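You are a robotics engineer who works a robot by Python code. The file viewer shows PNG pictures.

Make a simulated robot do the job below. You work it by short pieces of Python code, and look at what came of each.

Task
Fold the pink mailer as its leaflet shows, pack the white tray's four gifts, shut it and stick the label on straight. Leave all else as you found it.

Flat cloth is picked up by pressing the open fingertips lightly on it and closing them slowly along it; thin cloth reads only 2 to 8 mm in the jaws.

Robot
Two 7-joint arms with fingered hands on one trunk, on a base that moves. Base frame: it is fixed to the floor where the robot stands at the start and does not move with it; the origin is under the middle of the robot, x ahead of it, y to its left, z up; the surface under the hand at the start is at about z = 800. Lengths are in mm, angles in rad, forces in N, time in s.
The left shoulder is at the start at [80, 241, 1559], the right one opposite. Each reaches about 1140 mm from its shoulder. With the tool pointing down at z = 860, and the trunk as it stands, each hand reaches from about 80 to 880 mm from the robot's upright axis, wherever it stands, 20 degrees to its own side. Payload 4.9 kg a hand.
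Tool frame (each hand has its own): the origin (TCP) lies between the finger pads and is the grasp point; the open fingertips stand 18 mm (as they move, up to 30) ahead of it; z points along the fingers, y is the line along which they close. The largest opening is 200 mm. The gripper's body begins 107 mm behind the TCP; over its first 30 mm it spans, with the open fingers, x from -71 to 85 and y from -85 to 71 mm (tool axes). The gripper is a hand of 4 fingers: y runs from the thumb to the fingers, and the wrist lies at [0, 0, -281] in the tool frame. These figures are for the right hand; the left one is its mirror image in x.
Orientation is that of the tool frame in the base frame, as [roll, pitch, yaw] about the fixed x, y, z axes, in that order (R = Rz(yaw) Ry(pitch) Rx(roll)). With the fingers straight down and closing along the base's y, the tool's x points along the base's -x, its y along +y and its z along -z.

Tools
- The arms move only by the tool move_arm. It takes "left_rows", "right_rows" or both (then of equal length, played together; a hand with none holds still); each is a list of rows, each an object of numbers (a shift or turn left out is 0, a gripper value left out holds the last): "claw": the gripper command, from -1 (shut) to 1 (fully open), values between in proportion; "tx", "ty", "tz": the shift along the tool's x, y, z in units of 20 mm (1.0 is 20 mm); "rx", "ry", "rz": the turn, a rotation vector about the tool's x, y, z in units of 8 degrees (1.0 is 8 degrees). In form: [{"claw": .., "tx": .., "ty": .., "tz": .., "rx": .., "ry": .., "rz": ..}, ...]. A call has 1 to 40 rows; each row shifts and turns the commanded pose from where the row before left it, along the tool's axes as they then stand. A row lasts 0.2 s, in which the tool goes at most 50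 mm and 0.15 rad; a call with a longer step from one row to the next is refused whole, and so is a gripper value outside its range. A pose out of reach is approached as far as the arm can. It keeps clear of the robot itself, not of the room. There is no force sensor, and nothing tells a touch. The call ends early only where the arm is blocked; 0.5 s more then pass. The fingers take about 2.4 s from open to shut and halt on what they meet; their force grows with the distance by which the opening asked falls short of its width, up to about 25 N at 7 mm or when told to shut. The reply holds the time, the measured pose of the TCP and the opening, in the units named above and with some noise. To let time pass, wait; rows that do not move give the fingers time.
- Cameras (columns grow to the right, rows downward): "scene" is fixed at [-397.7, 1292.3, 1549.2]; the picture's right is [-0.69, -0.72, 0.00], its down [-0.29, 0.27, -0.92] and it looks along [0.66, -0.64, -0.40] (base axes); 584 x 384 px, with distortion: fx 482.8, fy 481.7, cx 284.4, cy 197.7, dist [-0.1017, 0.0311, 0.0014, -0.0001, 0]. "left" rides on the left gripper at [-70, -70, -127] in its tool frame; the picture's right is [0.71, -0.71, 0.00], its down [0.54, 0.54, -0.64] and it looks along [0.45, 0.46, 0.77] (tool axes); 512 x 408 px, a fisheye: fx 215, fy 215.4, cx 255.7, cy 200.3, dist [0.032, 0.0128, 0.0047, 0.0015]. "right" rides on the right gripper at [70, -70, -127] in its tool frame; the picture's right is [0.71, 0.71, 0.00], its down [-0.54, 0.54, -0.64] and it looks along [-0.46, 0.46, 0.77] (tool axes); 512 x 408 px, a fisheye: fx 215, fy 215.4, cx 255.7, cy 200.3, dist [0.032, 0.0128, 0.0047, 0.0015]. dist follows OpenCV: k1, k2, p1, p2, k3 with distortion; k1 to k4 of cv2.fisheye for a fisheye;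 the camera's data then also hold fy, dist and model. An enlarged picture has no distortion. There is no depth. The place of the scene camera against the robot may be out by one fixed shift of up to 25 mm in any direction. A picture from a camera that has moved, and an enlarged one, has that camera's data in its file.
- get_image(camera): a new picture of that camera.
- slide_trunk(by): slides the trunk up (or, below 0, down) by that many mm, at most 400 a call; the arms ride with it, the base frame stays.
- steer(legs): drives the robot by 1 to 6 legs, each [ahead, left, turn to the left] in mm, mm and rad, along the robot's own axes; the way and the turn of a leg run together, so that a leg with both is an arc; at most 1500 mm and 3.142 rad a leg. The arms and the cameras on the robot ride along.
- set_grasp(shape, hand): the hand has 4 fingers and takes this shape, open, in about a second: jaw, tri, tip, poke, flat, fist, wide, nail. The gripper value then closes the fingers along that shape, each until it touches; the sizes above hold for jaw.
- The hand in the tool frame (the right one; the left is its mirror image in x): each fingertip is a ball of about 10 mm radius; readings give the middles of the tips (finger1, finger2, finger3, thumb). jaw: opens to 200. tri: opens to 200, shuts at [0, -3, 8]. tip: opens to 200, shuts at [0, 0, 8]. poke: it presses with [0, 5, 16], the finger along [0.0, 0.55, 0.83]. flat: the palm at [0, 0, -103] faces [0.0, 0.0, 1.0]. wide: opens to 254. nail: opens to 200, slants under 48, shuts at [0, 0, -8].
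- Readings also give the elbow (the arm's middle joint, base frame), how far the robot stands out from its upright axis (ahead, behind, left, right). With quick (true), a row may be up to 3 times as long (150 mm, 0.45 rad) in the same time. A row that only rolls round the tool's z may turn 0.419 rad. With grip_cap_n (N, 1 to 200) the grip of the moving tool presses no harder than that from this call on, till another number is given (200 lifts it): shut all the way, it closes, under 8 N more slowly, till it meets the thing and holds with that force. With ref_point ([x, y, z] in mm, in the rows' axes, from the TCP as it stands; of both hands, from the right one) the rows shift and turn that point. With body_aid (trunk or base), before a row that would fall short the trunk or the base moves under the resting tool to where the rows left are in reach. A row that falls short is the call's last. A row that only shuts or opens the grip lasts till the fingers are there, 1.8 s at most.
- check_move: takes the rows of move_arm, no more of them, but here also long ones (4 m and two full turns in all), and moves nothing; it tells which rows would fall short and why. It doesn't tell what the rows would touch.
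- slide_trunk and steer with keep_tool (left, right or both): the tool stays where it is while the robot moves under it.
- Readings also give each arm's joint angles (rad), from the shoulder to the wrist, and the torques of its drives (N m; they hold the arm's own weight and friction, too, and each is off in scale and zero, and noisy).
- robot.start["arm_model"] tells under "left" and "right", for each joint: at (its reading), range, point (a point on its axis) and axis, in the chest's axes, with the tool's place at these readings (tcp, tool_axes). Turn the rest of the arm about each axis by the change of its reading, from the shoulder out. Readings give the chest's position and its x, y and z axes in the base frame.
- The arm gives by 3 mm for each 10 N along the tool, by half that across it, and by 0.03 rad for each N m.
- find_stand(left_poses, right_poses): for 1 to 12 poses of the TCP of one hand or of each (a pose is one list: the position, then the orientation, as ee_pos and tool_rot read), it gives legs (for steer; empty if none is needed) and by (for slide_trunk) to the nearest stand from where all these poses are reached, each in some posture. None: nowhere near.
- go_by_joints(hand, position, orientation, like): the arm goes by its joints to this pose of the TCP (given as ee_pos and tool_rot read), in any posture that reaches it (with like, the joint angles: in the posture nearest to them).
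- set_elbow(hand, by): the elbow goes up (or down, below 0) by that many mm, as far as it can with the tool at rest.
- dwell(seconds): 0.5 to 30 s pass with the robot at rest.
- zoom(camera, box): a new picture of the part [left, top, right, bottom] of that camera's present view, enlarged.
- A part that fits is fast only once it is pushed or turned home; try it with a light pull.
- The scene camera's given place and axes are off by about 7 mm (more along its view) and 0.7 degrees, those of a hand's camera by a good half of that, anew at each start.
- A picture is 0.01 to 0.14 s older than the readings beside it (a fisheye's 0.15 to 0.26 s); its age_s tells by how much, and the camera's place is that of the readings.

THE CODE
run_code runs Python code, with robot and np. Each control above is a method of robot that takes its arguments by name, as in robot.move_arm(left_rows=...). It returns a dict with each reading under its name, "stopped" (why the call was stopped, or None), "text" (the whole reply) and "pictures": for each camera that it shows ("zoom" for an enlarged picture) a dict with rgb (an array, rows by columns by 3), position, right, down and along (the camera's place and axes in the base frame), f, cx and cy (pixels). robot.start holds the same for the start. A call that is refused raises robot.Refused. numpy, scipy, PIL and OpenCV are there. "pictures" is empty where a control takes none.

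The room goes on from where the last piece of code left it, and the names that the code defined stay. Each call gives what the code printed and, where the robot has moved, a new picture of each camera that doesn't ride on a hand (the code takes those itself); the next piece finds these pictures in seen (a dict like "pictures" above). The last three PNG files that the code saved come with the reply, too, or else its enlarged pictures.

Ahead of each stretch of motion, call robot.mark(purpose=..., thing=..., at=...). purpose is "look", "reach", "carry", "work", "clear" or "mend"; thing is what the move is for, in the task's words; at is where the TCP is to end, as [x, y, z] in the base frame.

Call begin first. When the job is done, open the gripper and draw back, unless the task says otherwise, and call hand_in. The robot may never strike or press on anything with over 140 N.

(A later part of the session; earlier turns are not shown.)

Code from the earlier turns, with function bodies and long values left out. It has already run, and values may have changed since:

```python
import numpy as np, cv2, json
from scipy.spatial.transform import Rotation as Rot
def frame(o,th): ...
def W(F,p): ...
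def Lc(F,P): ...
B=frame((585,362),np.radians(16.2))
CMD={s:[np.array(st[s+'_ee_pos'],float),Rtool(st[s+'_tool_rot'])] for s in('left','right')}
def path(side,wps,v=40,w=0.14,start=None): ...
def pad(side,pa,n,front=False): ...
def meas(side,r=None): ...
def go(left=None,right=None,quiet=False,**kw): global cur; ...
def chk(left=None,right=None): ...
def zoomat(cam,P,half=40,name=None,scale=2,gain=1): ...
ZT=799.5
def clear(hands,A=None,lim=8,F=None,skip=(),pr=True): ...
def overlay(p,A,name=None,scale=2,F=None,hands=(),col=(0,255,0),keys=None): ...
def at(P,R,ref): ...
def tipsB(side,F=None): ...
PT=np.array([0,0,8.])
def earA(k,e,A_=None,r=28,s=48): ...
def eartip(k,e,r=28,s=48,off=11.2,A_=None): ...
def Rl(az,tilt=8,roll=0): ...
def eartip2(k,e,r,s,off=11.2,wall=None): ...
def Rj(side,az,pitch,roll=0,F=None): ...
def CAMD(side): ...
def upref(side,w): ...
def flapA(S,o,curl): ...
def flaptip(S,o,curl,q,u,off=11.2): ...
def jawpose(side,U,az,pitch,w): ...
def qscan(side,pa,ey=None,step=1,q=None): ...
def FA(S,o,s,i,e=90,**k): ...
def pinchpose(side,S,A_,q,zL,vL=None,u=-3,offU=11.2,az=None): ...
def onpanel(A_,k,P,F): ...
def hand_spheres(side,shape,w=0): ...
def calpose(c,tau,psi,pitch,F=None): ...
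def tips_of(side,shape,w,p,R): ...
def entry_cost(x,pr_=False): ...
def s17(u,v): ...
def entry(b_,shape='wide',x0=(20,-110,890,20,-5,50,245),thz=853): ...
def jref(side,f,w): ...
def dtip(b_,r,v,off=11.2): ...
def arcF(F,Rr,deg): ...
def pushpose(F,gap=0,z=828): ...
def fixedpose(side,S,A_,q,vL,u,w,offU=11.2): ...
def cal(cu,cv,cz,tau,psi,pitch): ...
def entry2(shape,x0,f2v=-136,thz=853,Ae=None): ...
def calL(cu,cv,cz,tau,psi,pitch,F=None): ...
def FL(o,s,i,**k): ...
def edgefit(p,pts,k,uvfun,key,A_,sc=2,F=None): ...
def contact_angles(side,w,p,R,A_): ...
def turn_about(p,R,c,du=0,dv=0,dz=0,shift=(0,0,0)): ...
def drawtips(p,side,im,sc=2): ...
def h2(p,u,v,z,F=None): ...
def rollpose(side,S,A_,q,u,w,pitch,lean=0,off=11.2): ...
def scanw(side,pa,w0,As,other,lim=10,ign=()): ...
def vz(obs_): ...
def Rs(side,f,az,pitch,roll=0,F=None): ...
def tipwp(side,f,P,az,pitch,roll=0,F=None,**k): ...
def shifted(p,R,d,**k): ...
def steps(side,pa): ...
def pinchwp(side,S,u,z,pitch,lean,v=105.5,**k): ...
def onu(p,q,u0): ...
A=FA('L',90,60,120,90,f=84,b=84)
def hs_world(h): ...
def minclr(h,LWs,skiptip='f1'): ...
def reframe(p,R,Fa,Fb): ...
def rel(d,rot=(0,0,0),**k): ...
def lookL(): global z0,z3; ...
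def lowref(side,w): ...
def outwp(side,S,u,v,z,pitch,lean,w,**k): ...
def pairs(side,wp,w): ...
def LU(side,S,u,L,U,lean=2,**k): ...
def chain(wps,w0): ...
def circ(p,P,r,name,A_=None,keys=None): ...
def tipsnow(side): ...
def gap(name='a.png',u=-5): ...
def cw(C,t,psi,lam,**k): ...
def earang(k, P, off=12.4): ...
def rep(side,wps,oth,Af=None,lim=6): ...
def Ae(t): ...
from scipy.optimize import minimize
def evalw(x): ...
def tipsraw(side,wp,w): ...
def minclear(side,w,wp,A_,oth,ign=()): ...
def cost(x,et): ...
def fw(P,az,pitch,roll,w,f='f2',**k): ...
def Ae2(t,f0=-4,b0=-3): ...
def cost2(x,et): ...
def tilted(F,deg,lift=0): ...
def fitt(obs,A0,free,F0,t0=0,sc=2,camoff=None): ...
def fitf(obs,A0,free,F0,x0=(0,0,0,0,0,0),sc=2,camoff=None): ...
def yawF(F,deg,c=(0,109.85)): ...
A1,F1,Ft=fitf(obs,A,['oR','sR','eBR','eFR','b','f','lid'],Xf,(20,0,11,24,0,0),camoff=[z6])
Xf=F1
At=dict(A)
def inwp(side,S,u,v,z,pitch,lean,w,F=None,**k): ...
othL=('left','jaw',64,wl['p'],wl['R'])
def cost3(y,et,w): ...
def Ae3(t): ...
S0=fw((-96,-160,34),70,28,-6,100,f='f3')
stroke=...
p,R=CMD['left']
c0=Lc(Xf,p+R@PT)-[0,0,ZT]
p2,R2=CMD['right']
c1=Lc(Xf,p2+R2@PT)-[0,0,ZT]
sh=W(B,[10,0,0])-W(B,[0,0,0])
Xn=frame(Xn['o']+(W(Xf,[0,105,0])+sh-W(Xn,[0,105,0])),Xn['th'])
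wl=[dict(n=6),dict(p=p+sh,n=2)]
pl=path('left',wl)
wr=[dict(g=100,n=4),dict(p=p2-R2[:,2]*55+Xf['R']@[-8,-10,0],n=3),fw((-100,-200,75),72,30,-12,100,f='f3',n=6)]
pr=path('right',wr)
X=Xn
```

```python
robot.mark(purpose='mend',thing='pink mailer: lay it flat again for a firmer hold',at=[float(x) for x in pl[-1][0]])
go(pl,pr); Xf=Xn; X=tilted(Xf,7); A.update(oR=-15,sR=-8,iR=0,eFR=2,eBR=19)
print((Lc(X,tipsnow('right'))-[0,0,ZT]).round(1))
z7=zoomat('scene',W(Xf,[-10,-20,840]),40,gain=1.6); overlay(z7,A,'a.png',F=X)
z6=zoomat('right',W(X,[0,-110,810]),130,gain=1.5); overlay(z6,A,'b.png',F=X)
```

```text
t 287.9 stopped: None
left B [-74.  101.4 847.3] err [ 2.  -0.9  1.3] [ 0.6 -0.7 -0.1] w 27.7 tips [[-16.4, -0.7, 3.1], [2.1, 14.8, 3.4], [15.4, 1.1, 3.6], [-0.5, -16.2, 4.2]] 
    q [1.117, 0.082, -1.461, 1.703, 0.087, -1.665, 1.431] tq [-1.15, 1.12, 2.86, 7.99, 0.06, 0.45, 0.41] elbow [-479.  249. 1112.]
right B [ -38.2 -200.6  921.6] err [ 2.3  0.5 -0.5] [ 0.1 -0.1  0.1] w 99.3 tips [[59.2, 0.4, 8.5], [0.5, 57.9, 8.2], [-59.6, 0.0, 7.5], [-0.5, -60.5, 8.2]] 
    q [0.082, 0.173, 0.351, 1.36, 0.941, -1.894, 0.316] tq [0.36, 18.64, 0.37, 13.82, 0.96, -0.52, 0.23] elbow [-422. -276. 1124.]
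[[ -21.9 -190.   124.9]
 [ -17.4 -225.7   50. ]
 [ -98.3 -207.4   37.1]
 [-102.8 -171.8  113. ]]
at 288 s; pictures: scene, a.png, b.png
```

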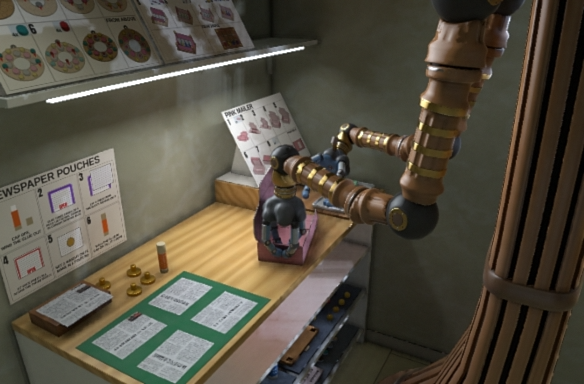

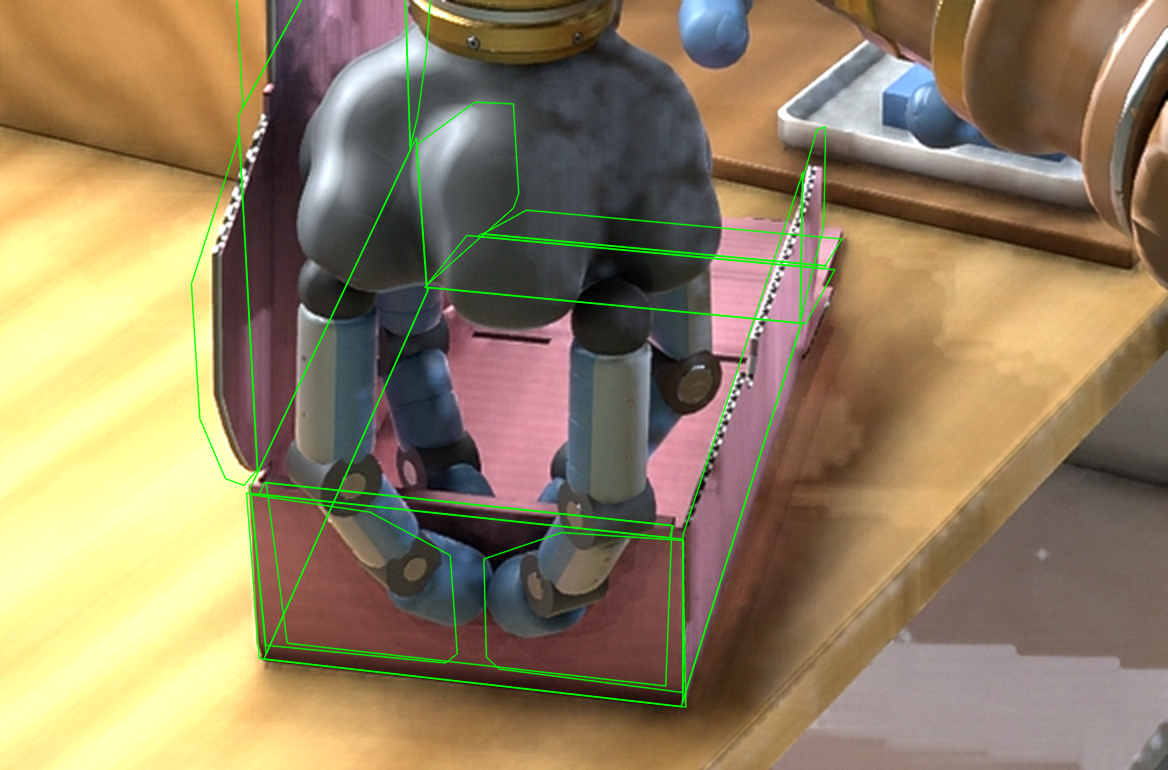

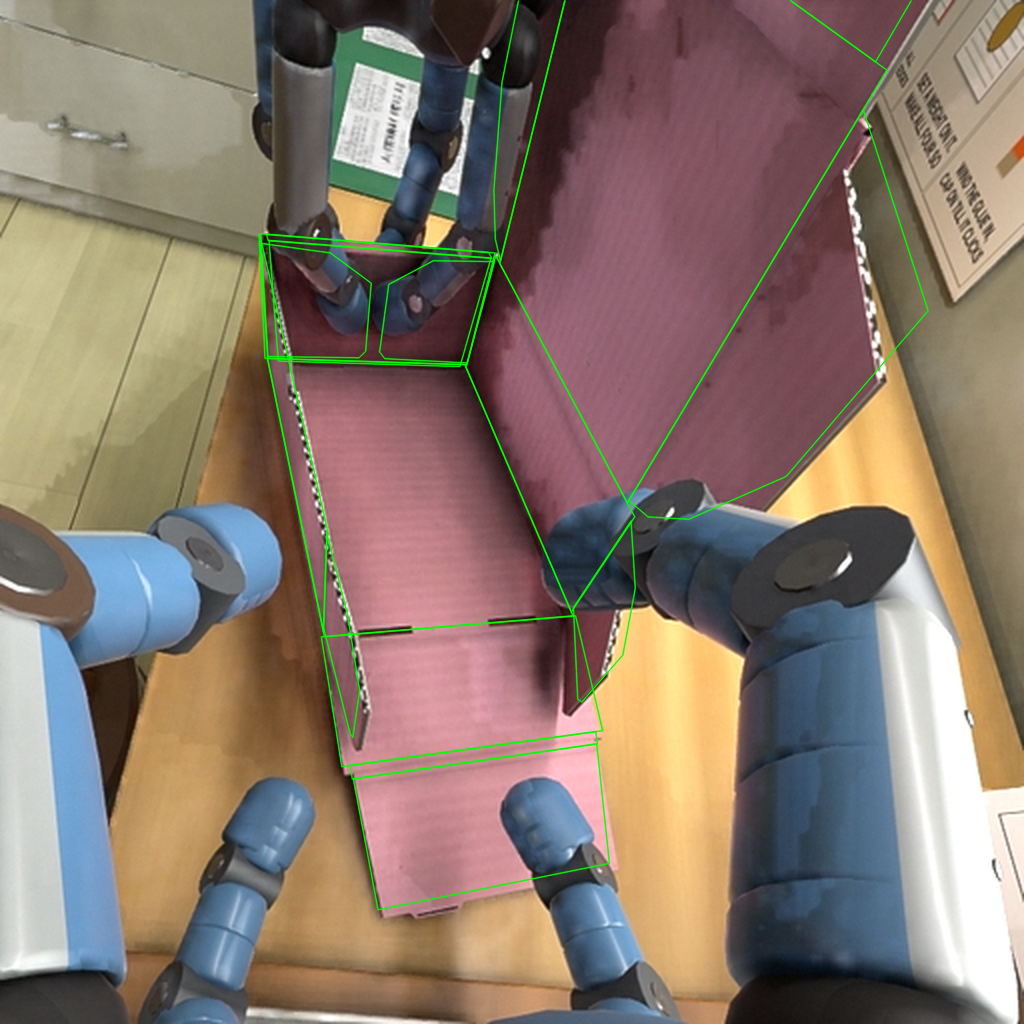

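```python
X=Xf
wl=[dict(g=64,n=4),inwp('left','L',-11,79,62,88,0.5,64,n=1),inwp('left','L',-12,88,84,88,0.5,64,n=1),inwp('left','L',-12,106,85,88,0.5,64,n=2),inwp('left','L',-12,104.5,76,88,0.5,64,n=1),inwp('left','L',-12,102,67.5,88,0.5,64,n=3)]
pl=path('left',wl); print(steps('left',pl)); scanw('left',pl,64,A,('right','jaw',100,*meas('right')),lim=3)
robot.mark(purpose='work',thing='pink mailer: hold it down by its left wall',at=[float(x) for x in pl[-1][0]])
go(pl,None,grip_cap_n=200); A.update(oR=0,sR=0,iR=0)
print(tipsB('left'))
z7=zoomat('scene',W(Xf,[-10,-20,840]),40,gain=1.6); overlay(z7,A,'a.png',F=X)
z6=zoomat('right',W(X,[0,-110,810]),130,gain=1.5); overlay(z6,A,'b.png',F=X)
```

```text
[(0, np.float64(0.0)), (0, np.float64(0.0)), (0, np.float64(0.0)), (0, np.float64(0.0)), (23, np.float64(0.5)), (24, np.float64(0.0)), (9, np.float64(0.0)), (9, np.float64(0.0)), (9, np.float64(0.0)), (3, np.float64(0.0)), (3, np.float64(0.0)), (3, np.float64(0.0))]
0 64 [(1.7, 'l:palm', 'dL'), (2.2, 'l:th.mid', 'f')]
1 64 [(1.7, 'l:palm', 'dL'), (2.2, 'l:th.mid', 'f')]
2 64 [(1.7, 'l:palm', 'dL'), (2.2, 'l:th.mid', 'f')]
3 64 [(1.7, 'l:palm', 'dL'), (2.2, 'l:th.mid', 'f')]
4 64 []
5 64 []
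6 64 []
7 64 []
8 64 [(0.1, 'l:th.tip', 'sL'), (0.3, 'l:th.tip', 'iL'), (0.9, 'l:th.tip', 'oL')]
9 64 [(-2.7, 'l:th.tip', 'sL'), (-2.6, 'l:th.tip', 'iL'), (-1.3, 'l:th.tip', 'oL'), (1.5, 'l:th.tip', 'eFL')]
10 64 [(-5.5, 'l:th.tip', 'iL'), (-5.5, 'l:th.tip', 'sL'), (-3.0, 'l:th.tip', 'oL'), (-1.1, 'l:th.tip', 'eFL')]
11 64 [(-8.3, 'l:th.tip', 'iL'), (-8.3, 'l:th.tip', 'sL'), (-3.9, 'l:th.tip', 'oL'), (-3.4, 'l:th.tip', 'eFL'), (2.1, 'l:f1.tip', 'eBL')]
t 291.8 stopped: None
left B [-82.1 123.8 882.2] err [ 2.7 -0.8  8.2] [-0.9 -0.5 -0.3] w 65.3 tips [[-40.8, 0.9, 6.7], [0.2, 37.6, 6.9], [37.7, 0.1, 7.4], [0.0, -39.1, 6.7]] 
    q [1.232, -0.035, -1.405, 1.801, 0.007, -1.761, 1.246] tq [0.09, 0.4, 2.4, 3.88, -1.38, 0.37, 0.45] elbow [-500.  210. 1114.]
right B [ -38.5 -200.9  921.3] err [ 2.   0.2 -0.8] [ 0.3 -0.1  0.3] w 99.3 tips [[59.2, 0.4, 8.5], [0.5, 57.9, 8.2], [-59.6, 0.0, 7.5], [-0.5, -60.5, 8.2]] 
    q [0.082, 0.175, 0.349, 1.353, 0.939, -1.892, 0.316] tq [0.52, 19.58, 0.55, 13.99, 0.89, -0.67, 0.26] elbow [-420. -278. 1126.]
[[ 19.7 101.8 877.4]
 [ 17.  156.6 874.2]
 [-36.  156.9 873. ]
 [-37.4 102.6 876.6]]
at 292 s; pictures: scene, a.png, b.png
```

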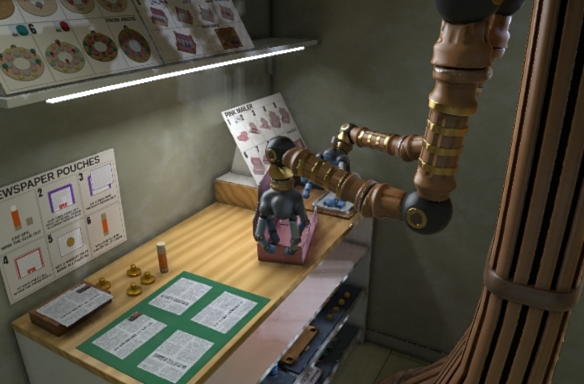

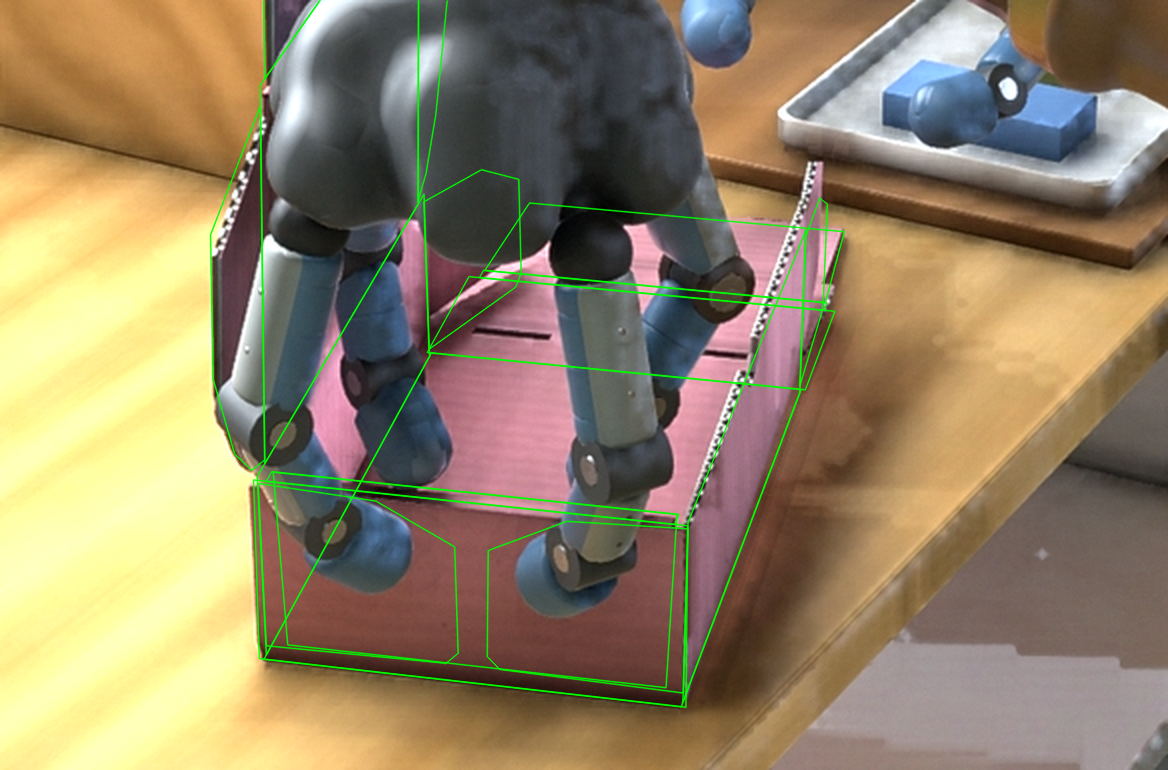

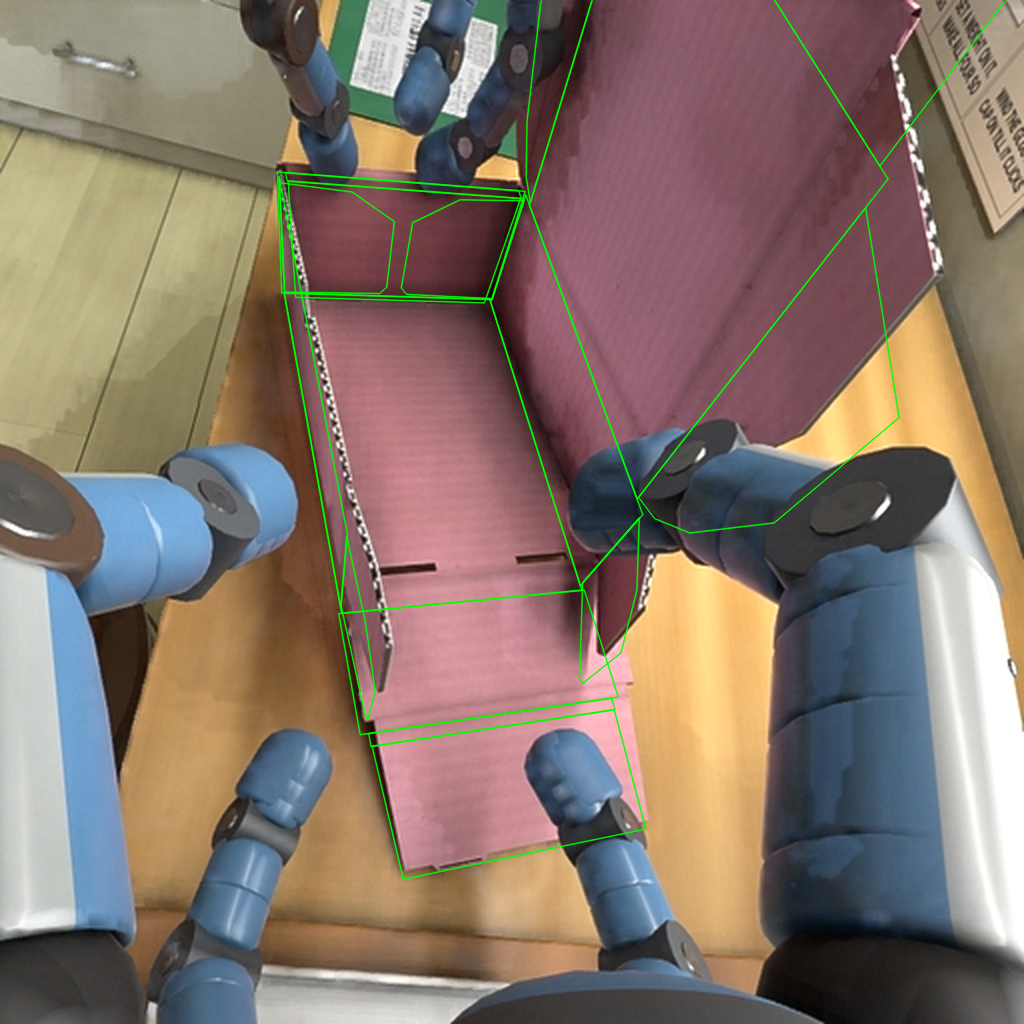

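```python
obs=[(z6,(436,568),'base',(-22.5,-102)),(z6,(517,560),'base',(22.5,-102)),(z6,(565,556),'base',(47.5,-102)),(z6,(633,684),'oR',(68,-172)),(z6,(373,722),'oR',(-68,-172)),(z6,(402,873),'iR',(-60.5,-239.3)),
 (z6,(383,688),'eFR',(-73.5,-167.5,0)),(z6,(390,645),'eFR',(-111,-167.5,0)),(z6,(602,652),'eBR',(73.5,-167.5,0)),(z6,(643,608),'eBR',(111,-167.5,0)),(z6,(938,275),'dR',(233,-151,0)),(z6,(805,432),'dR',(186,-151,0)),(z6,(915,10),'lid',(257.7,-97.5,0)),
 (z7,(262,658),'base',(68,108.7,0)),(z7,(684,706),'base',(-68,108.7,0)),(z7,(474,330),'base',(47.5,-102)),(z7,(550,337),'base',(22.5,-102)),(z7,(705,353),'base',(-22.5,-102)),(z7,(217,252),'dL',(233,151,0)),(z7,(266,92),'lid',(257.7,97.5,0))]
A1,F1,Ft=fitf(obs,dict(A,oR=-8),['oR','sR','eBR','eFR','b','f','lid','dR'],Xf,(0,0,0,3.5,0,0),camoff=[z6])
overlay(z7,A1,'a.png',F=Ft); overlay(z6,A1,'b.png',F=Ft)
print(Lc(B,F1['o']),np.degrees(F1['th']-B['th']))
```

```text
shift [-2.7  5.8 -0.4] tilt,lift,pitch [ 4.   2.8 -1.6] cam [-4.7  3.9 -4.5] {'oR': -12.9, 'sR': 1.7, 'eBR': 22.3, 'eFR': 7.4, 'b': 87.6, 'f': 87.6, 'lid': 5.1, 'dR': 3.9} res [2.1 1.9 1.5 1.6 5.  2.  1.3 1.6 0.7 0.6 1.5 2.6 3.2 1.3 3.  4.4 2.3 8.6 1.8 2.4]
[-39.62222126   6.43727225   0.        ] 16.334390816462747
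at 292 s; pictures: a.png, b.png
```

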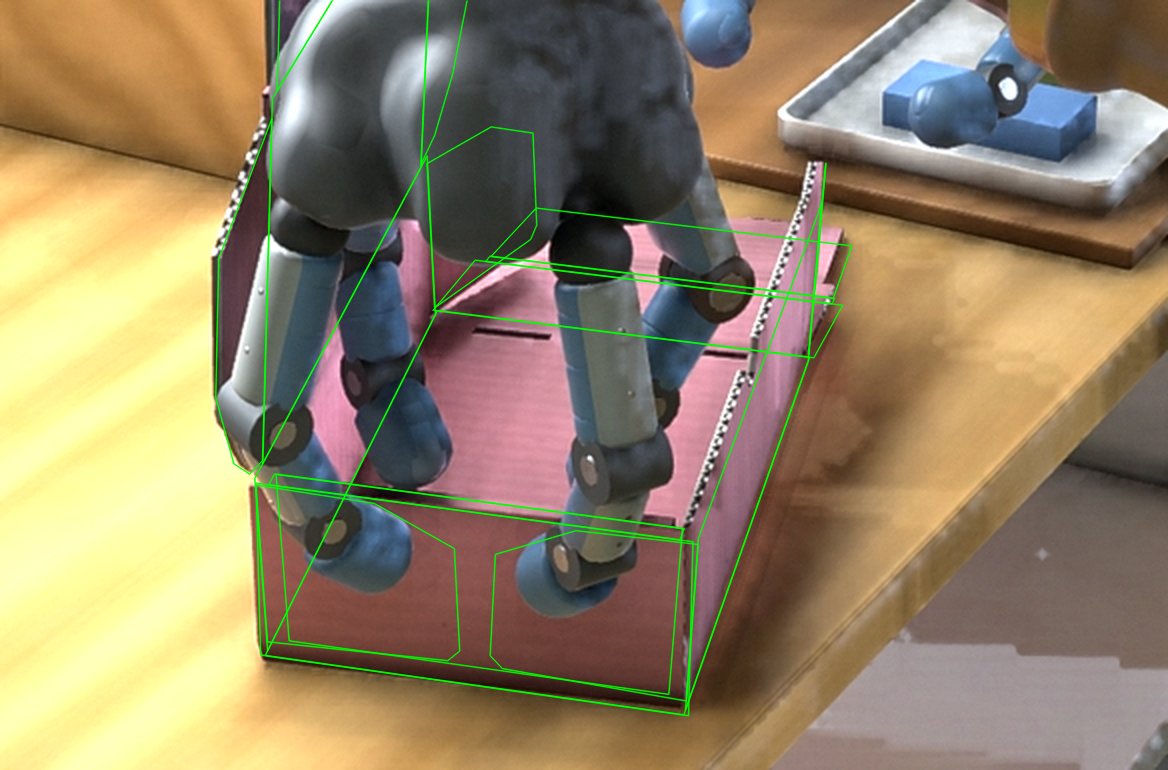

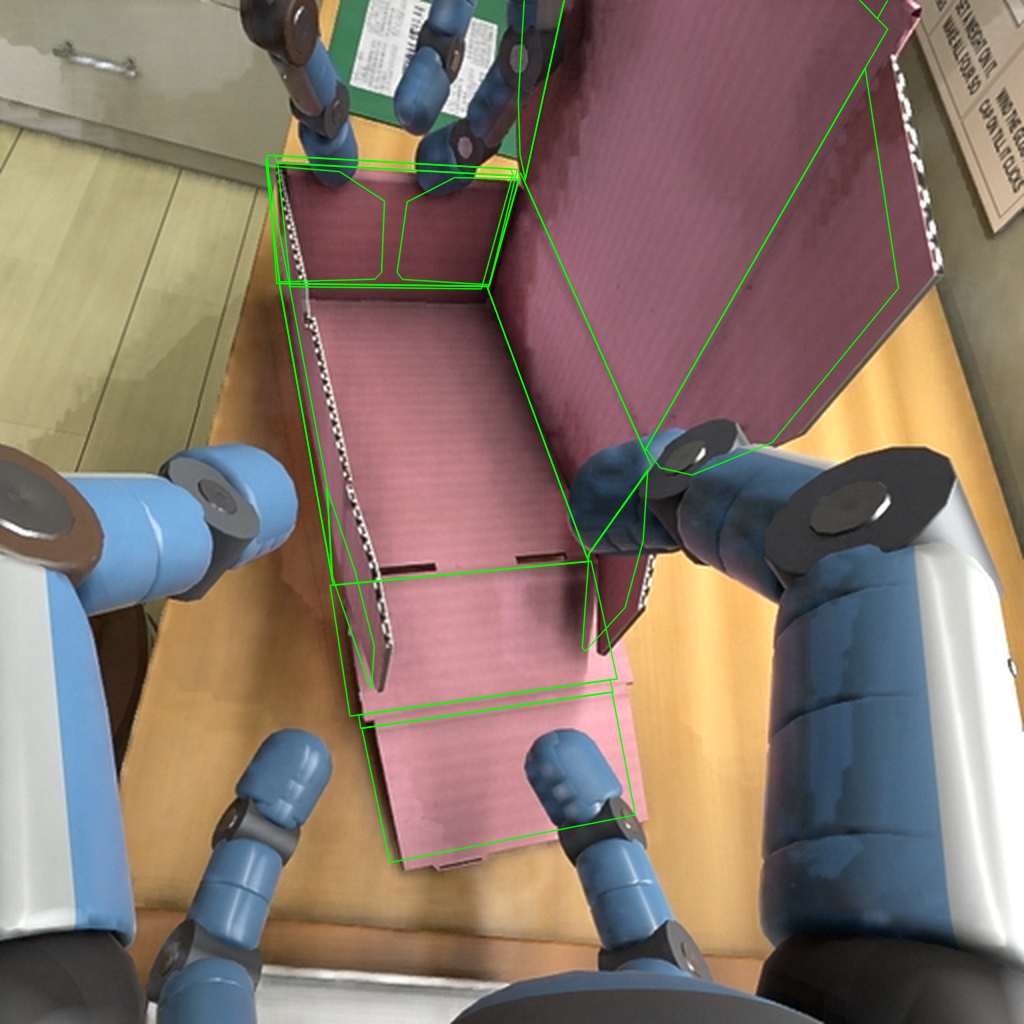

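```python
obs=[(z6,(436,568),'base',(-21.5,-102)),(z6,(517,560),'base',(21.5,-102)),(z6,(565,556),'base',(48.5,-102)),(z6,(633,684),'oR',(68,-172)),(z6,(402,873),'iR',(-60.5,-239.3)),
 (z6,(383,688),'eFR',(-73.5,-167.5,0)),(z6,(390,645),'eFR',(-111,-167.5,0)),(z6,(602,652),'eBR',(73.5,-167.5,0)),(z6,(643,608),'eBR',(111,-167.5,0)),(z6,(938,275),'dR',(233,-151,0)),(z6,(915,10),'lid',(257.7,-97.5,0)),(z6,(490,303),'base',(65.3,101.2)),
 (z7,(262,658),'base',(68,108.7,0)),(z7,(684,706),'base',(-68,108.7,0)),(z7,(474,330),'base',(48.5,-102)),(z7,(550,337),'base',(21.5,-102)),(z7,(217,252),'dL',(233,151,0)),(z7,(266,92),'lid',(257.7,97.5,0)),(z7,(843,230),'iR',(-60.5,-239.3))]
A1,F1,Ft=fitt(obs,dict(A,oR=-8),['oR','sR','eBR','eFR','b','f','lid','dR'],Xf,3.5,camoff=[z6])
overlay(z7,A1,'a.png',F=Ft); overlay(z6,A1,'b.png',F=Ft)
print(Lc(B,F1['o']),np.degrees(F1['th']-B['th']))
```

```text
shift [ 0.1 -0.8  0. ] tilt 4.4 cam [ 0.4 -2.1 -6. ] {'oR': -11.5, 'sR': -0.7, 'eBR': 21.4, 'eFR': 7.5, 'b': 88.9, 'f': 86.2, 'lid': 5.1, 'dR': 3.0} res [1.9 1.1 0.8 1.4 1.  1.3 1.2 1.6 1.5 2.  2.5 5.  1.  0.6 3.1 2.9 3.8 3.7 0.1]
[-35.01054131   0.90164373   0.        ] 16.716172016967285
at 292 s; pictures: a.png, b.png
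```

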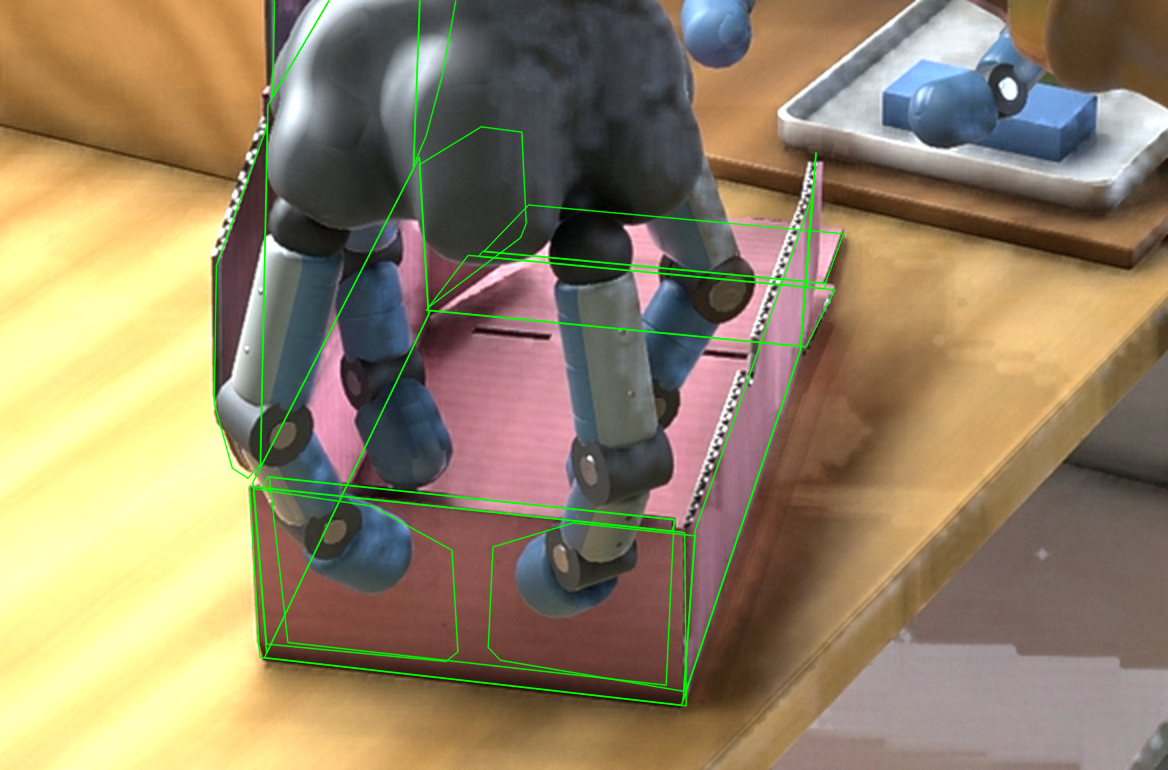

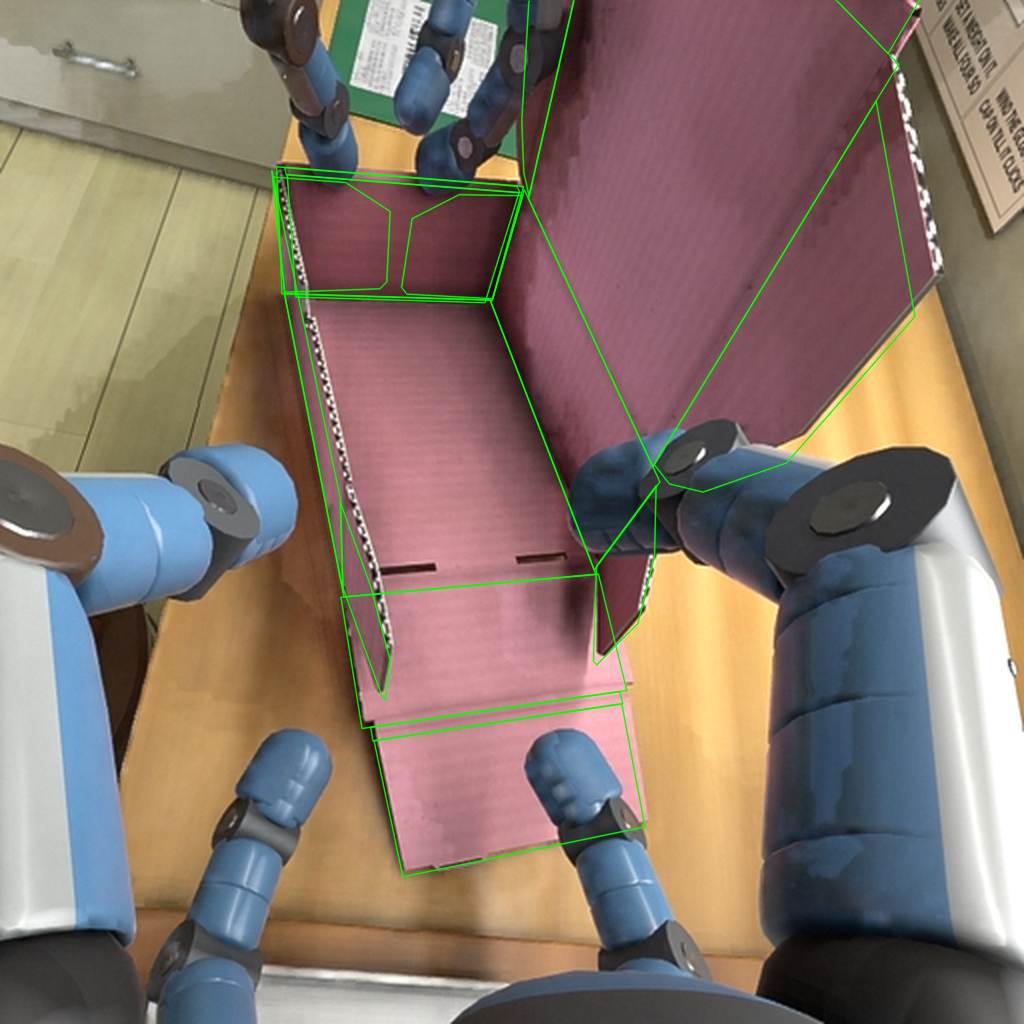

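```python
Xf=F1; X=tilted(Xf,3.8); A.update(oR=-10,sR=0,iR=0,eFR=6,eBR=20,lid=3.5,b=89,f=88,dR=0)
S0=fw((-94,-160,34),70,28,-6,100,f='f3',n=3)
st1=[S0,fw((-66,-160,33),69,26,-7,100,f='f3',n=2),fw((-42,-157,31),68,24,-9,100,f='f3',n=2),fw((-21,-152,29),69,22,-12,100,f='f3',n=2)]
for w_ in st1: w_.pop('g')
pr=path('right',st1); print(steps('right',pr)); othL=('left','jaw',64,*meas('left'))
scanw('right',pr,100,A,othL,lim=8); chk(None,pr)
robot.mark(purpose='work',thing='pink mailer: fold both right ears in',at=[float(x) for x in pr[-1][0]])
go(None,pr); print(tipsB('right'))
z6=zoomat('right',W(X,[10,-140,830]),110,gain=1.5); overlay(z6,dict(A,eFR=55),'b.png',F=X)
z7=zoomat('scene',W(X,[0,-130,840]),24,gain=1.6); overlay(z7,dict(A,eFR=55),'a.png',F=X)
```

```text
[(16, np.float64(2.2)), (16, np.float64(2.2)), (16, np.float64(2.2)), (13, np.float64(1.1)), (13, np.float64(1.1)), (11, np.float64(1.4)), (11, np.float64(1.4)), (10, np.float64(2.0)), (10, np.float64(2.0))]
0 100 []
1 100 []
2 100 []
3 100 [(6.8, 'r:f3.tip', 'eFR')]
4 100 [(-7.1, 'r:f3.tip', 'eFR')]
5 100 [(-10.2, 'r:f3.dist', 'eFR')]
6 100 [(-3.1, 'r:f3.dist', 'eFR')]
7 100 [(4.4, 'r:f3.mid', 'eFR'), (4.7, 'r:f2.tip', 'eBR'), (7.3, 'r:f1.dist', 'dR')]
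8 100 [(-0.5, 'r:f1.dist', 'dR'), (6.3, 'r:f2.tip', 'eBR')]
every row is in reach
right fingertips at the last pose, as now bent (base frame): [[668.0, 272.0, 937.0], [694.0, 242.0, 864.0], [616.0, 217.0, 846.0], [589.0, 248.0, 920.0]]
t 294.6 stopped: None
left B [-84.3 124.6 881.8] err [ 0.5 -0.   7.8] [-0.8 -0.2 -0.2] w 64.6 tips [[-35.1, -0.6, 6.4], [-0.2, 38.7, 6.9], [39.3, 0.2, 7.1], [0.4, -37.1, 5.3]] 
    q [1.232, -0.037, -1.403, 1.801, 0.003, -1.765, 1.246] tq [-0.97, -0.79, 1.97, 5.21, -1.1, 0.81, 0.38] elbow [-497.  209. 1112.]
right B [  21.5 -136.7  896. ] err [ 1.1 -0.5  0.6] [0.3 0.1 0.4] w 99.3 tips [[59.2, 0.4, 8.5], [0.5, 57.9, 8.2], [-59.5, 1.3, 8.4], [-0.5, -60.5, 8.2]] 
    q [0.023, 0.269, 0.319, 1.119, 1.004, -1.7, 0.269] tq [-0.52, 21.77, 0.28, 14.09, 1.2, -0.52, 0.23] elbow [-378. -269. 1137.]
[[  54.3 -140.9  921.4]
 [  58.8 -174.7  846.7]
 [ -18.7 -153.1  828.6]
 [ -26.3 -117.6  906. ]]
at 295 s; pictures: scene, b.png, a.png
```

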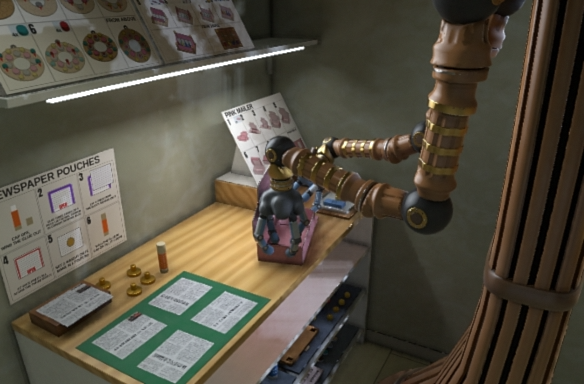

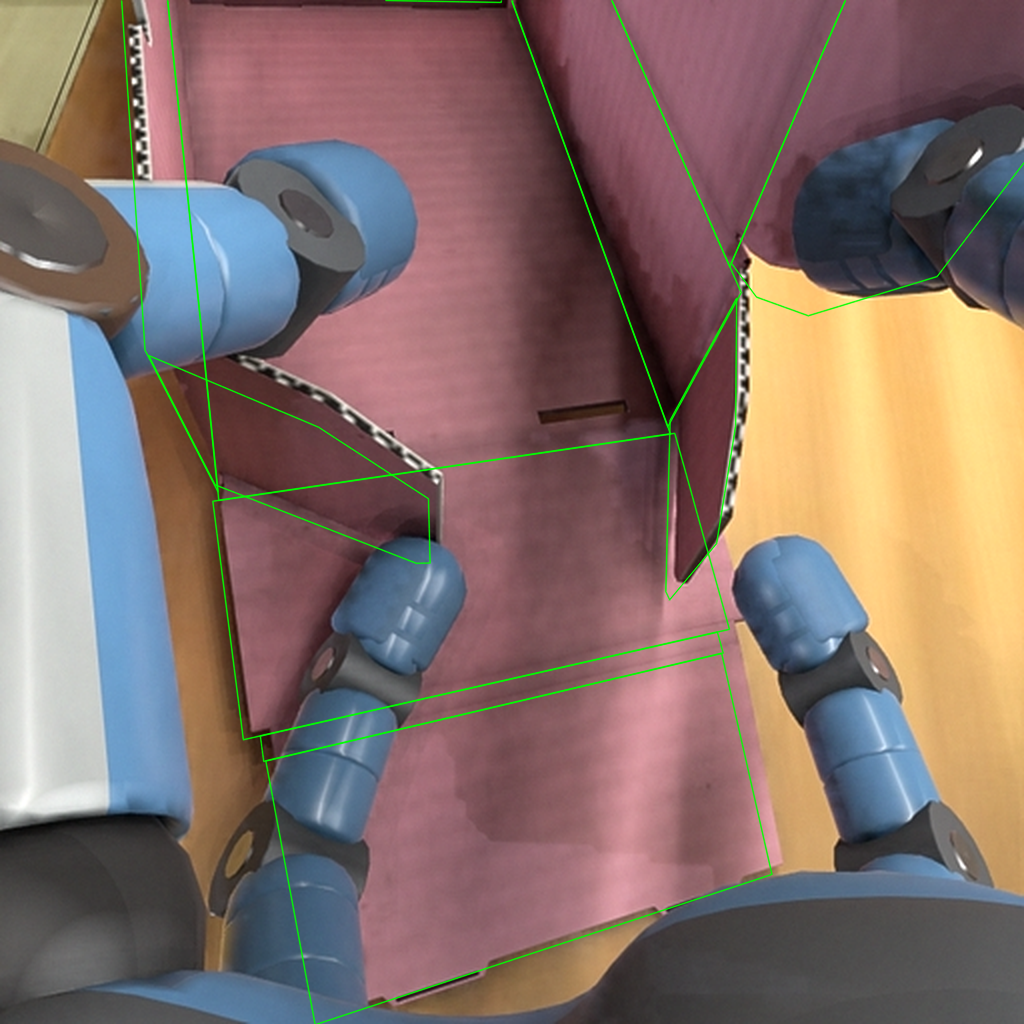

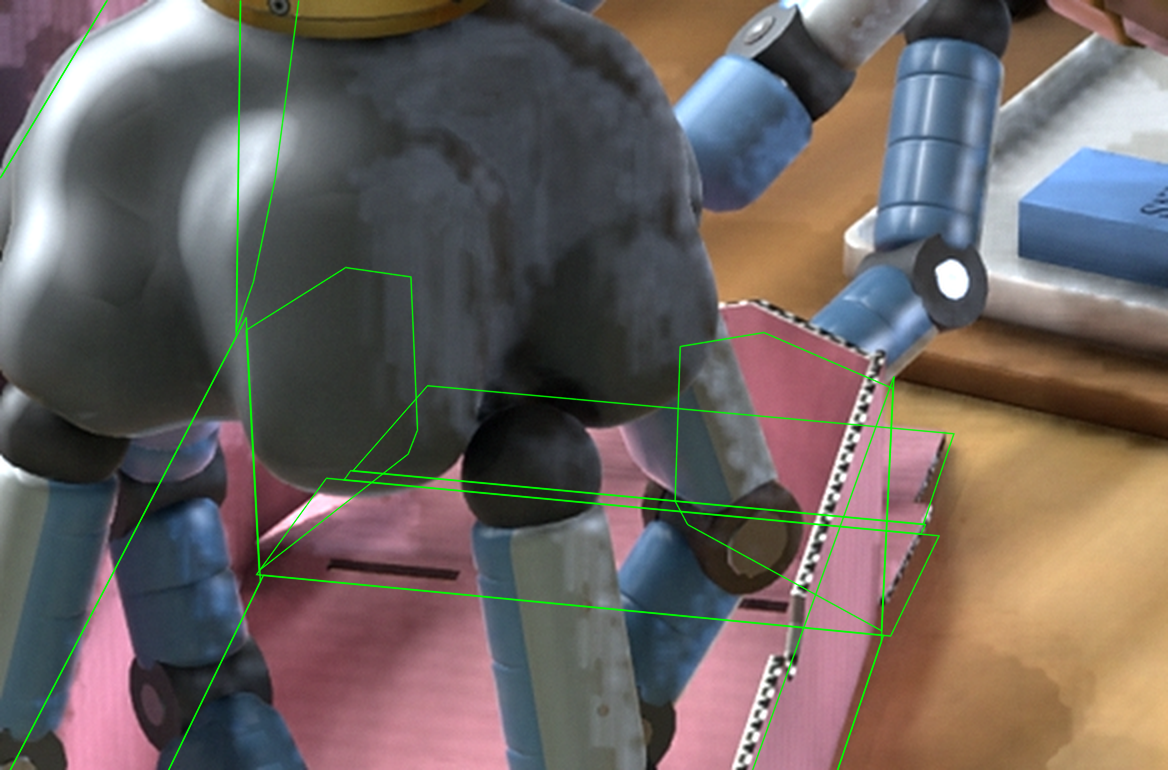

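```python
X=tilted(yawF(Xf,0.3),5.3); A.update(oR=-14)
st2=[fw((57,-163,45),80,23,-11,100,n=2),fw((49,-143,45),87,25,-10,100,n=2),fw((42,-120,44),89,26,-8,100,n=2),fw((41.3,-98,43),89.5,27,-6.5,100,n=2),fw((41.3,-79,43),89.5,27,-6.3,100,n=2)]
for w_ in st2: w_.pop('g')
pr=path('right',st2); print(steps('right',pr)); chk(None,pr)
go(None,pr); print(tipsB('right'),tipsB('left'))
z6=zoomat('right',W(X,[0,-80,830]),130,gain=1.5); overlay(z6,dict(A,eFR=150,eBR=150),'b.png',F=X)
z7=zoomat('scene',W(X,[0,-20,840]),40,gain=1.6); overlay(z7,dict(A,eFR=150,eBR=150),'a.png',F=X)
```

```text
[(5, np.float64(5.6)), (5, np.float64(5.6)), (9, np.float64(3.5)), (9, np.float64(3.5)), (12, np.float64(1.2)), (12, np.float64(1.2)), (11, np.float64(0.8)), (11, np.float64(0.8)), (10, np.float64(0.1)), (10, np.float64(0.1))]
every row is in reach
right fingertips at the last pose, as now bent (base frame): [[594.0, 346.0, 930.0], [626.0, 315.0, 860.0], [560.0, 265.0, 851.0], [527.0, 297.0, 923.0]]
t 297.1 stopped: None
left B [-84.4 124.6 881.4] err [0.4 0.  7.4] [-0.6 -0.2 -0.2] w 63.9 tips [[-35.2, 1.2, 5.2], [0.3, 35.8, 6.3], [36.4, 0.2, 5.9], [-0.2, -36.1, 5.2]] 
    q [1.23, -0.04, -1.401, 1.799, 0.0, -1.763, 1.244] tq [-1.11, 0.32, 1.44, 5.82, -0.87, 1.18, 0.42] elbow [-500.  208. 1110.]
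right B [-20.9 -58.  895.6] err [ 1.   0.4 -0.1] [ 0.1 -0.3  0.4] w 99.3 tips [[59.2, 0.4, 8.5], [-1.2, 59.1, 7.7], [-58.3, -0.3, 7.7], [-0.5, -60.5, 8.2]] 
    q [-0.075, 0.318, 0.192, 1.119, 0.876, -1.817, 0.332] tq [-0.4, 23.79, 0.62, 13.28, 1.3, -0.98, 0.1] elbow [-357. -250. 1146.]
[[ 32.9 -40.3 916.8]
 [ 41.2 -79.  842.5]
 [-40.8 -82.1 835.4]
 [-51.9 -44.2 908.8]] [[ 14.  101.  877.1]
 [ 13.8 150.6 878.2]
 [-36.9 151.4 878.3]
 [-37.2  99.9 876.6]]
at 297 s; pictures: scene, b.png, a.png
```

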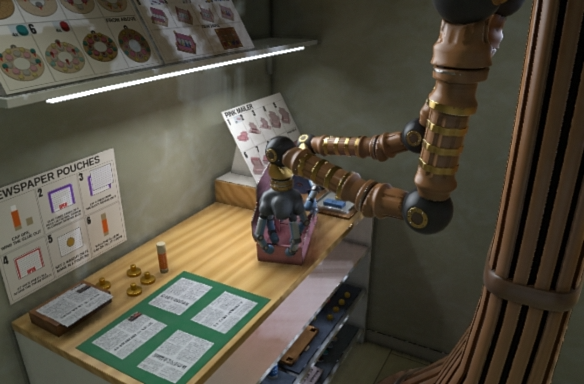

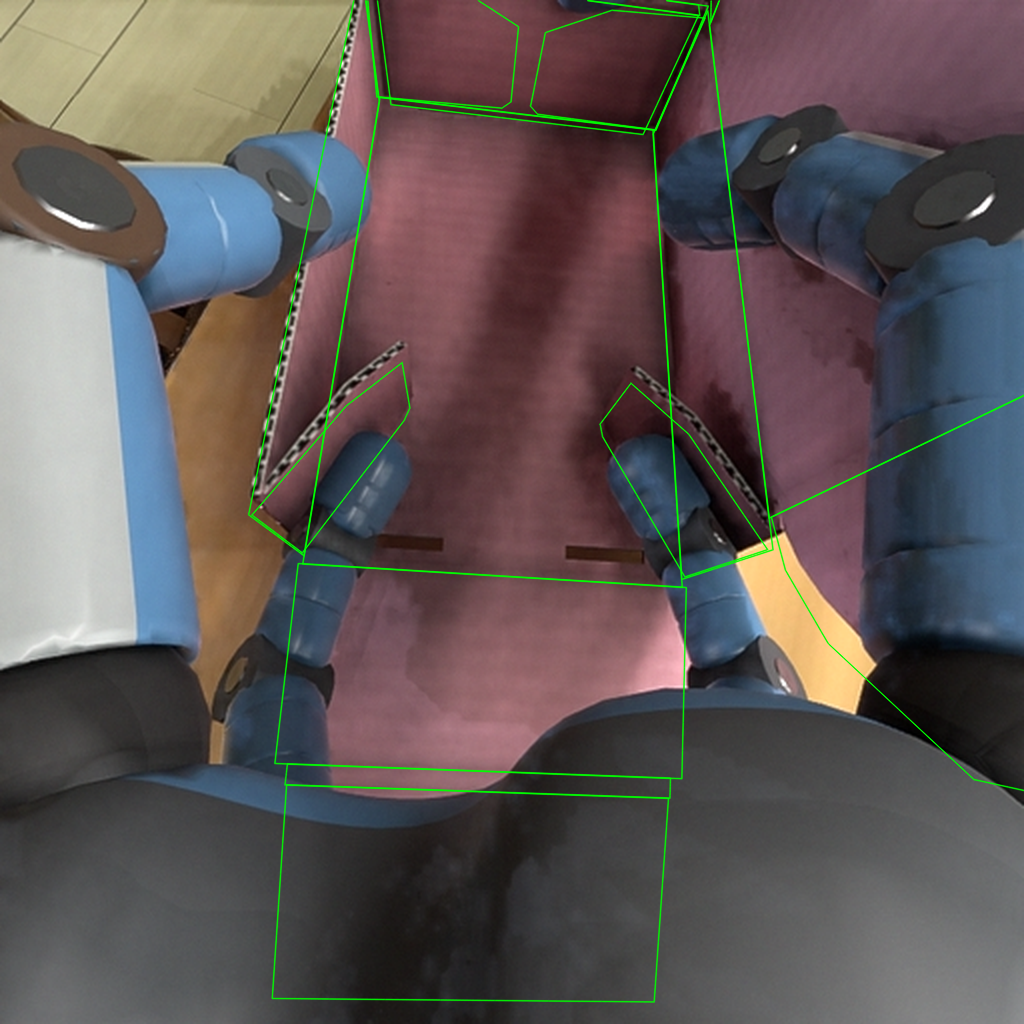

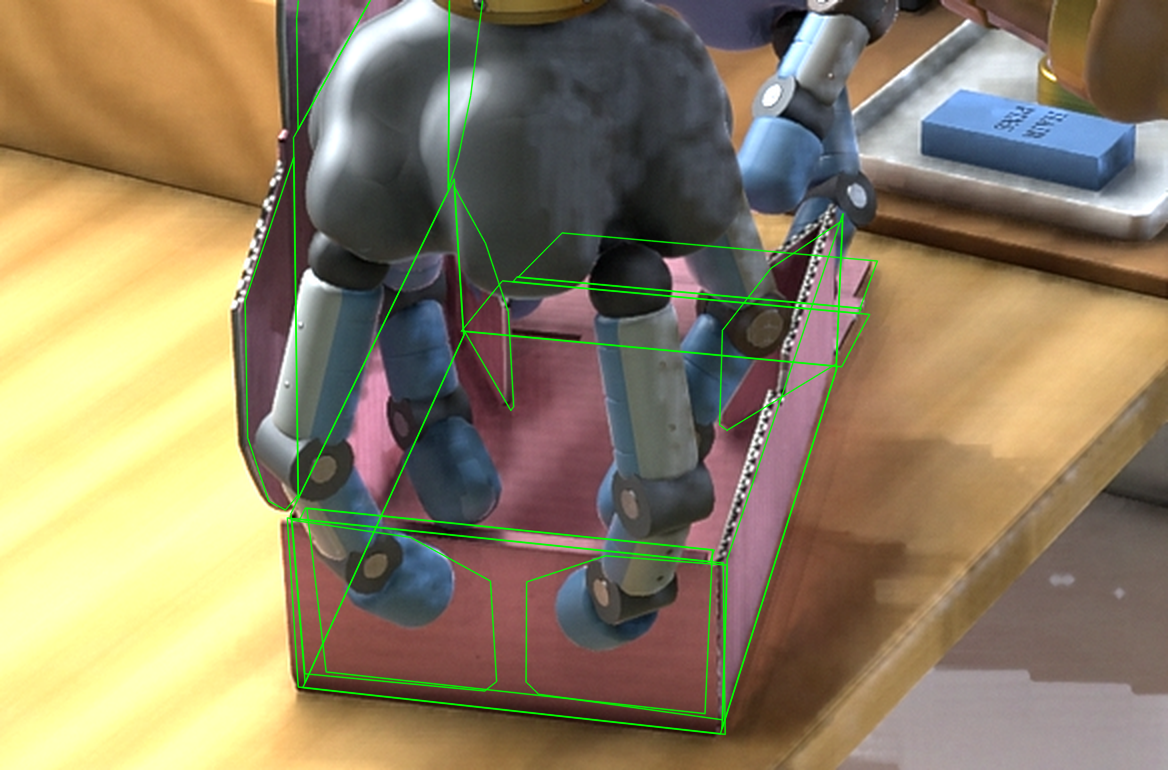

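```python
Xf=yawF(Xf,0.3); X=Xf
wr=[fw((41,-140,66),89.5,27,-6,100,n=2),dict(LU('right','R',-4,(205,66),(176,127),0,n=3),g0=100),LU('right','R',-4,(262,62),(233,119),0,n=3)]
wr[0].pop('g'); print([w_.get('g') for w_ in wr]); wr[2]['g0']=wr[1]['g']
for w_ in wr[1:]: print(pairs('right',w_,w_['g']))
pr=path('right',wr); print(steps('right',pr))
wl=[dict(n=7),inwp('left','L',-12,112,70,88,0.5,64,n=2),inwp('left','L',-12,124,69,88,0.5,64,n=2)]
pl=path('left',wl); pr=pad('right',pr,len(pl))
for i,(a,b_) in enumerate(zip(pl,pr)):
    T_=[5.5]*7+[10,15,21,27]; X=tilted(Xf,T_[i]); w=100 if b_[2] is None and i<3 else 72 if b_[2] is None else (b_[2]+1)*100
    o=clear([('right','jaw',w,b_[0],b_[1]),('left','jaw',60,a[0],a[1])],dict(A,eFR=80,eBR=80,oR=-14 if i<8 else -26,sR=-8),lim=15,pr=False)
    print(i,[x for x in o if not (x[1].startswith('l:') and x[2] in('iL','oL','sL','eFL','eBL'))][:5])
X=Xf; chk(pl,pr)
```

```text
[None, np.float64(75.51963149007643), np.float64(70.44335243676011)]
{'f1': [29.8, -176.0, 127.0], 'f2': [29.8, -205.0, 66.0], 'f3': [-37.8, -205.0, 66.0], 'th': [-37.8, -176.0, 127.0]}
{'f1': [28.0, -233.0, 119.0], 'f2': [28.0, -262.0, 62.0], 'f3': [-36.0, -262.0, 62.0], 'th': [-36.0, -233.0, 119.0]}
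[(35, np.float64(2.7)), (35, np.float64(2.7)), (23, np.float64(2.0)), (23, np.float64(2.0)), (23, np.float64(2.0)), (19, np.float64(0.5)), (19, np.float64(0.5)), (19, np.float64(0.5))]
0 [(-9.1, 'r:f2.tip', 'eBR'), (-5.9, 'r:f3.tip', 'eFR'), (0.6, 'r:f1.prox', 'dR'), (3.0, 'l:palm', 't'), (4.9, 'l:palm', 'lid')]
1 [(3.0, 'l:palm', 't'), (3.6, 'r:f1.mid', 'dR'), (4.9, 'l:palm', 'lid'), (8.2, 'l:palm', 'dL'), (14.8, 'l:th.dist', 'f')]
2 [(3.0, 'l:palm', 't'), (4.9, 'l:palm', 'lid'), (8.2, 'l:palm', 'dL'), (12.3, 'r:f1.mid', 'dR'), (14.8, 'l:th.dist', 'f')]
3 [(3.0, 'l:palm', 't'), (4.9, 'l:palm', 'lid'), (8.2, 'l:palm', 'dL'), (14.8, 'l:th.dist', 'f')]
4 [(3.0, 'l:palm', 't'), (4.9, 'l:palm', 'lid'), (8.2, 'l:palm', 'dL'), (14.8, 'l:th.dist', 'f')]
5 [(3.0, 'l:palm', 't'), (4.9, 'l:palm', 'lid'), (8.2, 'l:palm', 'dL'), (11.2, 'r:f3.prox', 'gifts'), (14.8, 'l:th.dist', 'f')]
6 [(3.0, 'l:palm', 't'), (3.6, 'r:f3.prox', 'gifts'), (4.9, 'l:palm', 'lid'), (8.2, 'l:palm', 'dL'), (14.8, 'l:th.dist', 'f')]
7 [(1.8, 'l:palm', 't'), (2.5, 'r:f3.mid', 'gifts'), (4.0, 'l:palm', 'lid'), (7.9, 'l:palm', 'dL')]
8 [(-1.7, 'l:palm', 't'), (2.1, 'r:f3.mid', 'gifts'), (3.5, 'l:palm', 'lid'), (8.1, 'l:palm', 'dL')]
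9 [(-1.6, 'l:palm', 't'), (2.1, 'r:f3.mid', 'gifts'), (2.8, 'l:palm', 'lid'), (9.2, 'l:f2.prox', 'dL'), (14.7, 'l:th.dist', 'f')]
10 [(-1.5, 'l:palm', 't'), (1.7, 'l:palm', 'lid'), (2.1, 'r:f3.mid', 'gifts'), (8.7, 'l:f2.prox', 'dL'), (14.1, 'l:th.dist', 'f')]
right hand would fall short: row 8 (row 8: the arm is stretched; short by 13.0 mm and 0.0 rad; the last pose is in reach with the trunk moved by -150.0 mm; with body_aid the robot looks for a place from which the rows are in reach)
left fingertips at the last pose, as now bent (base frame): [[494.0, 470.0, 871.0], [467.0, 511.0, 869.0], [424.0, 483.0, 868.0], [452.0, 441.0, 871.0]]
right fingertips at the last pose, as now bent (base frame): [[709.0, 184.0, 927.0], [730.0, 152.0, 851.0], [661.0, 106.0, 853.0], [639.0, 138.0, 927.0]]
at 297 s; pictures: scene
```

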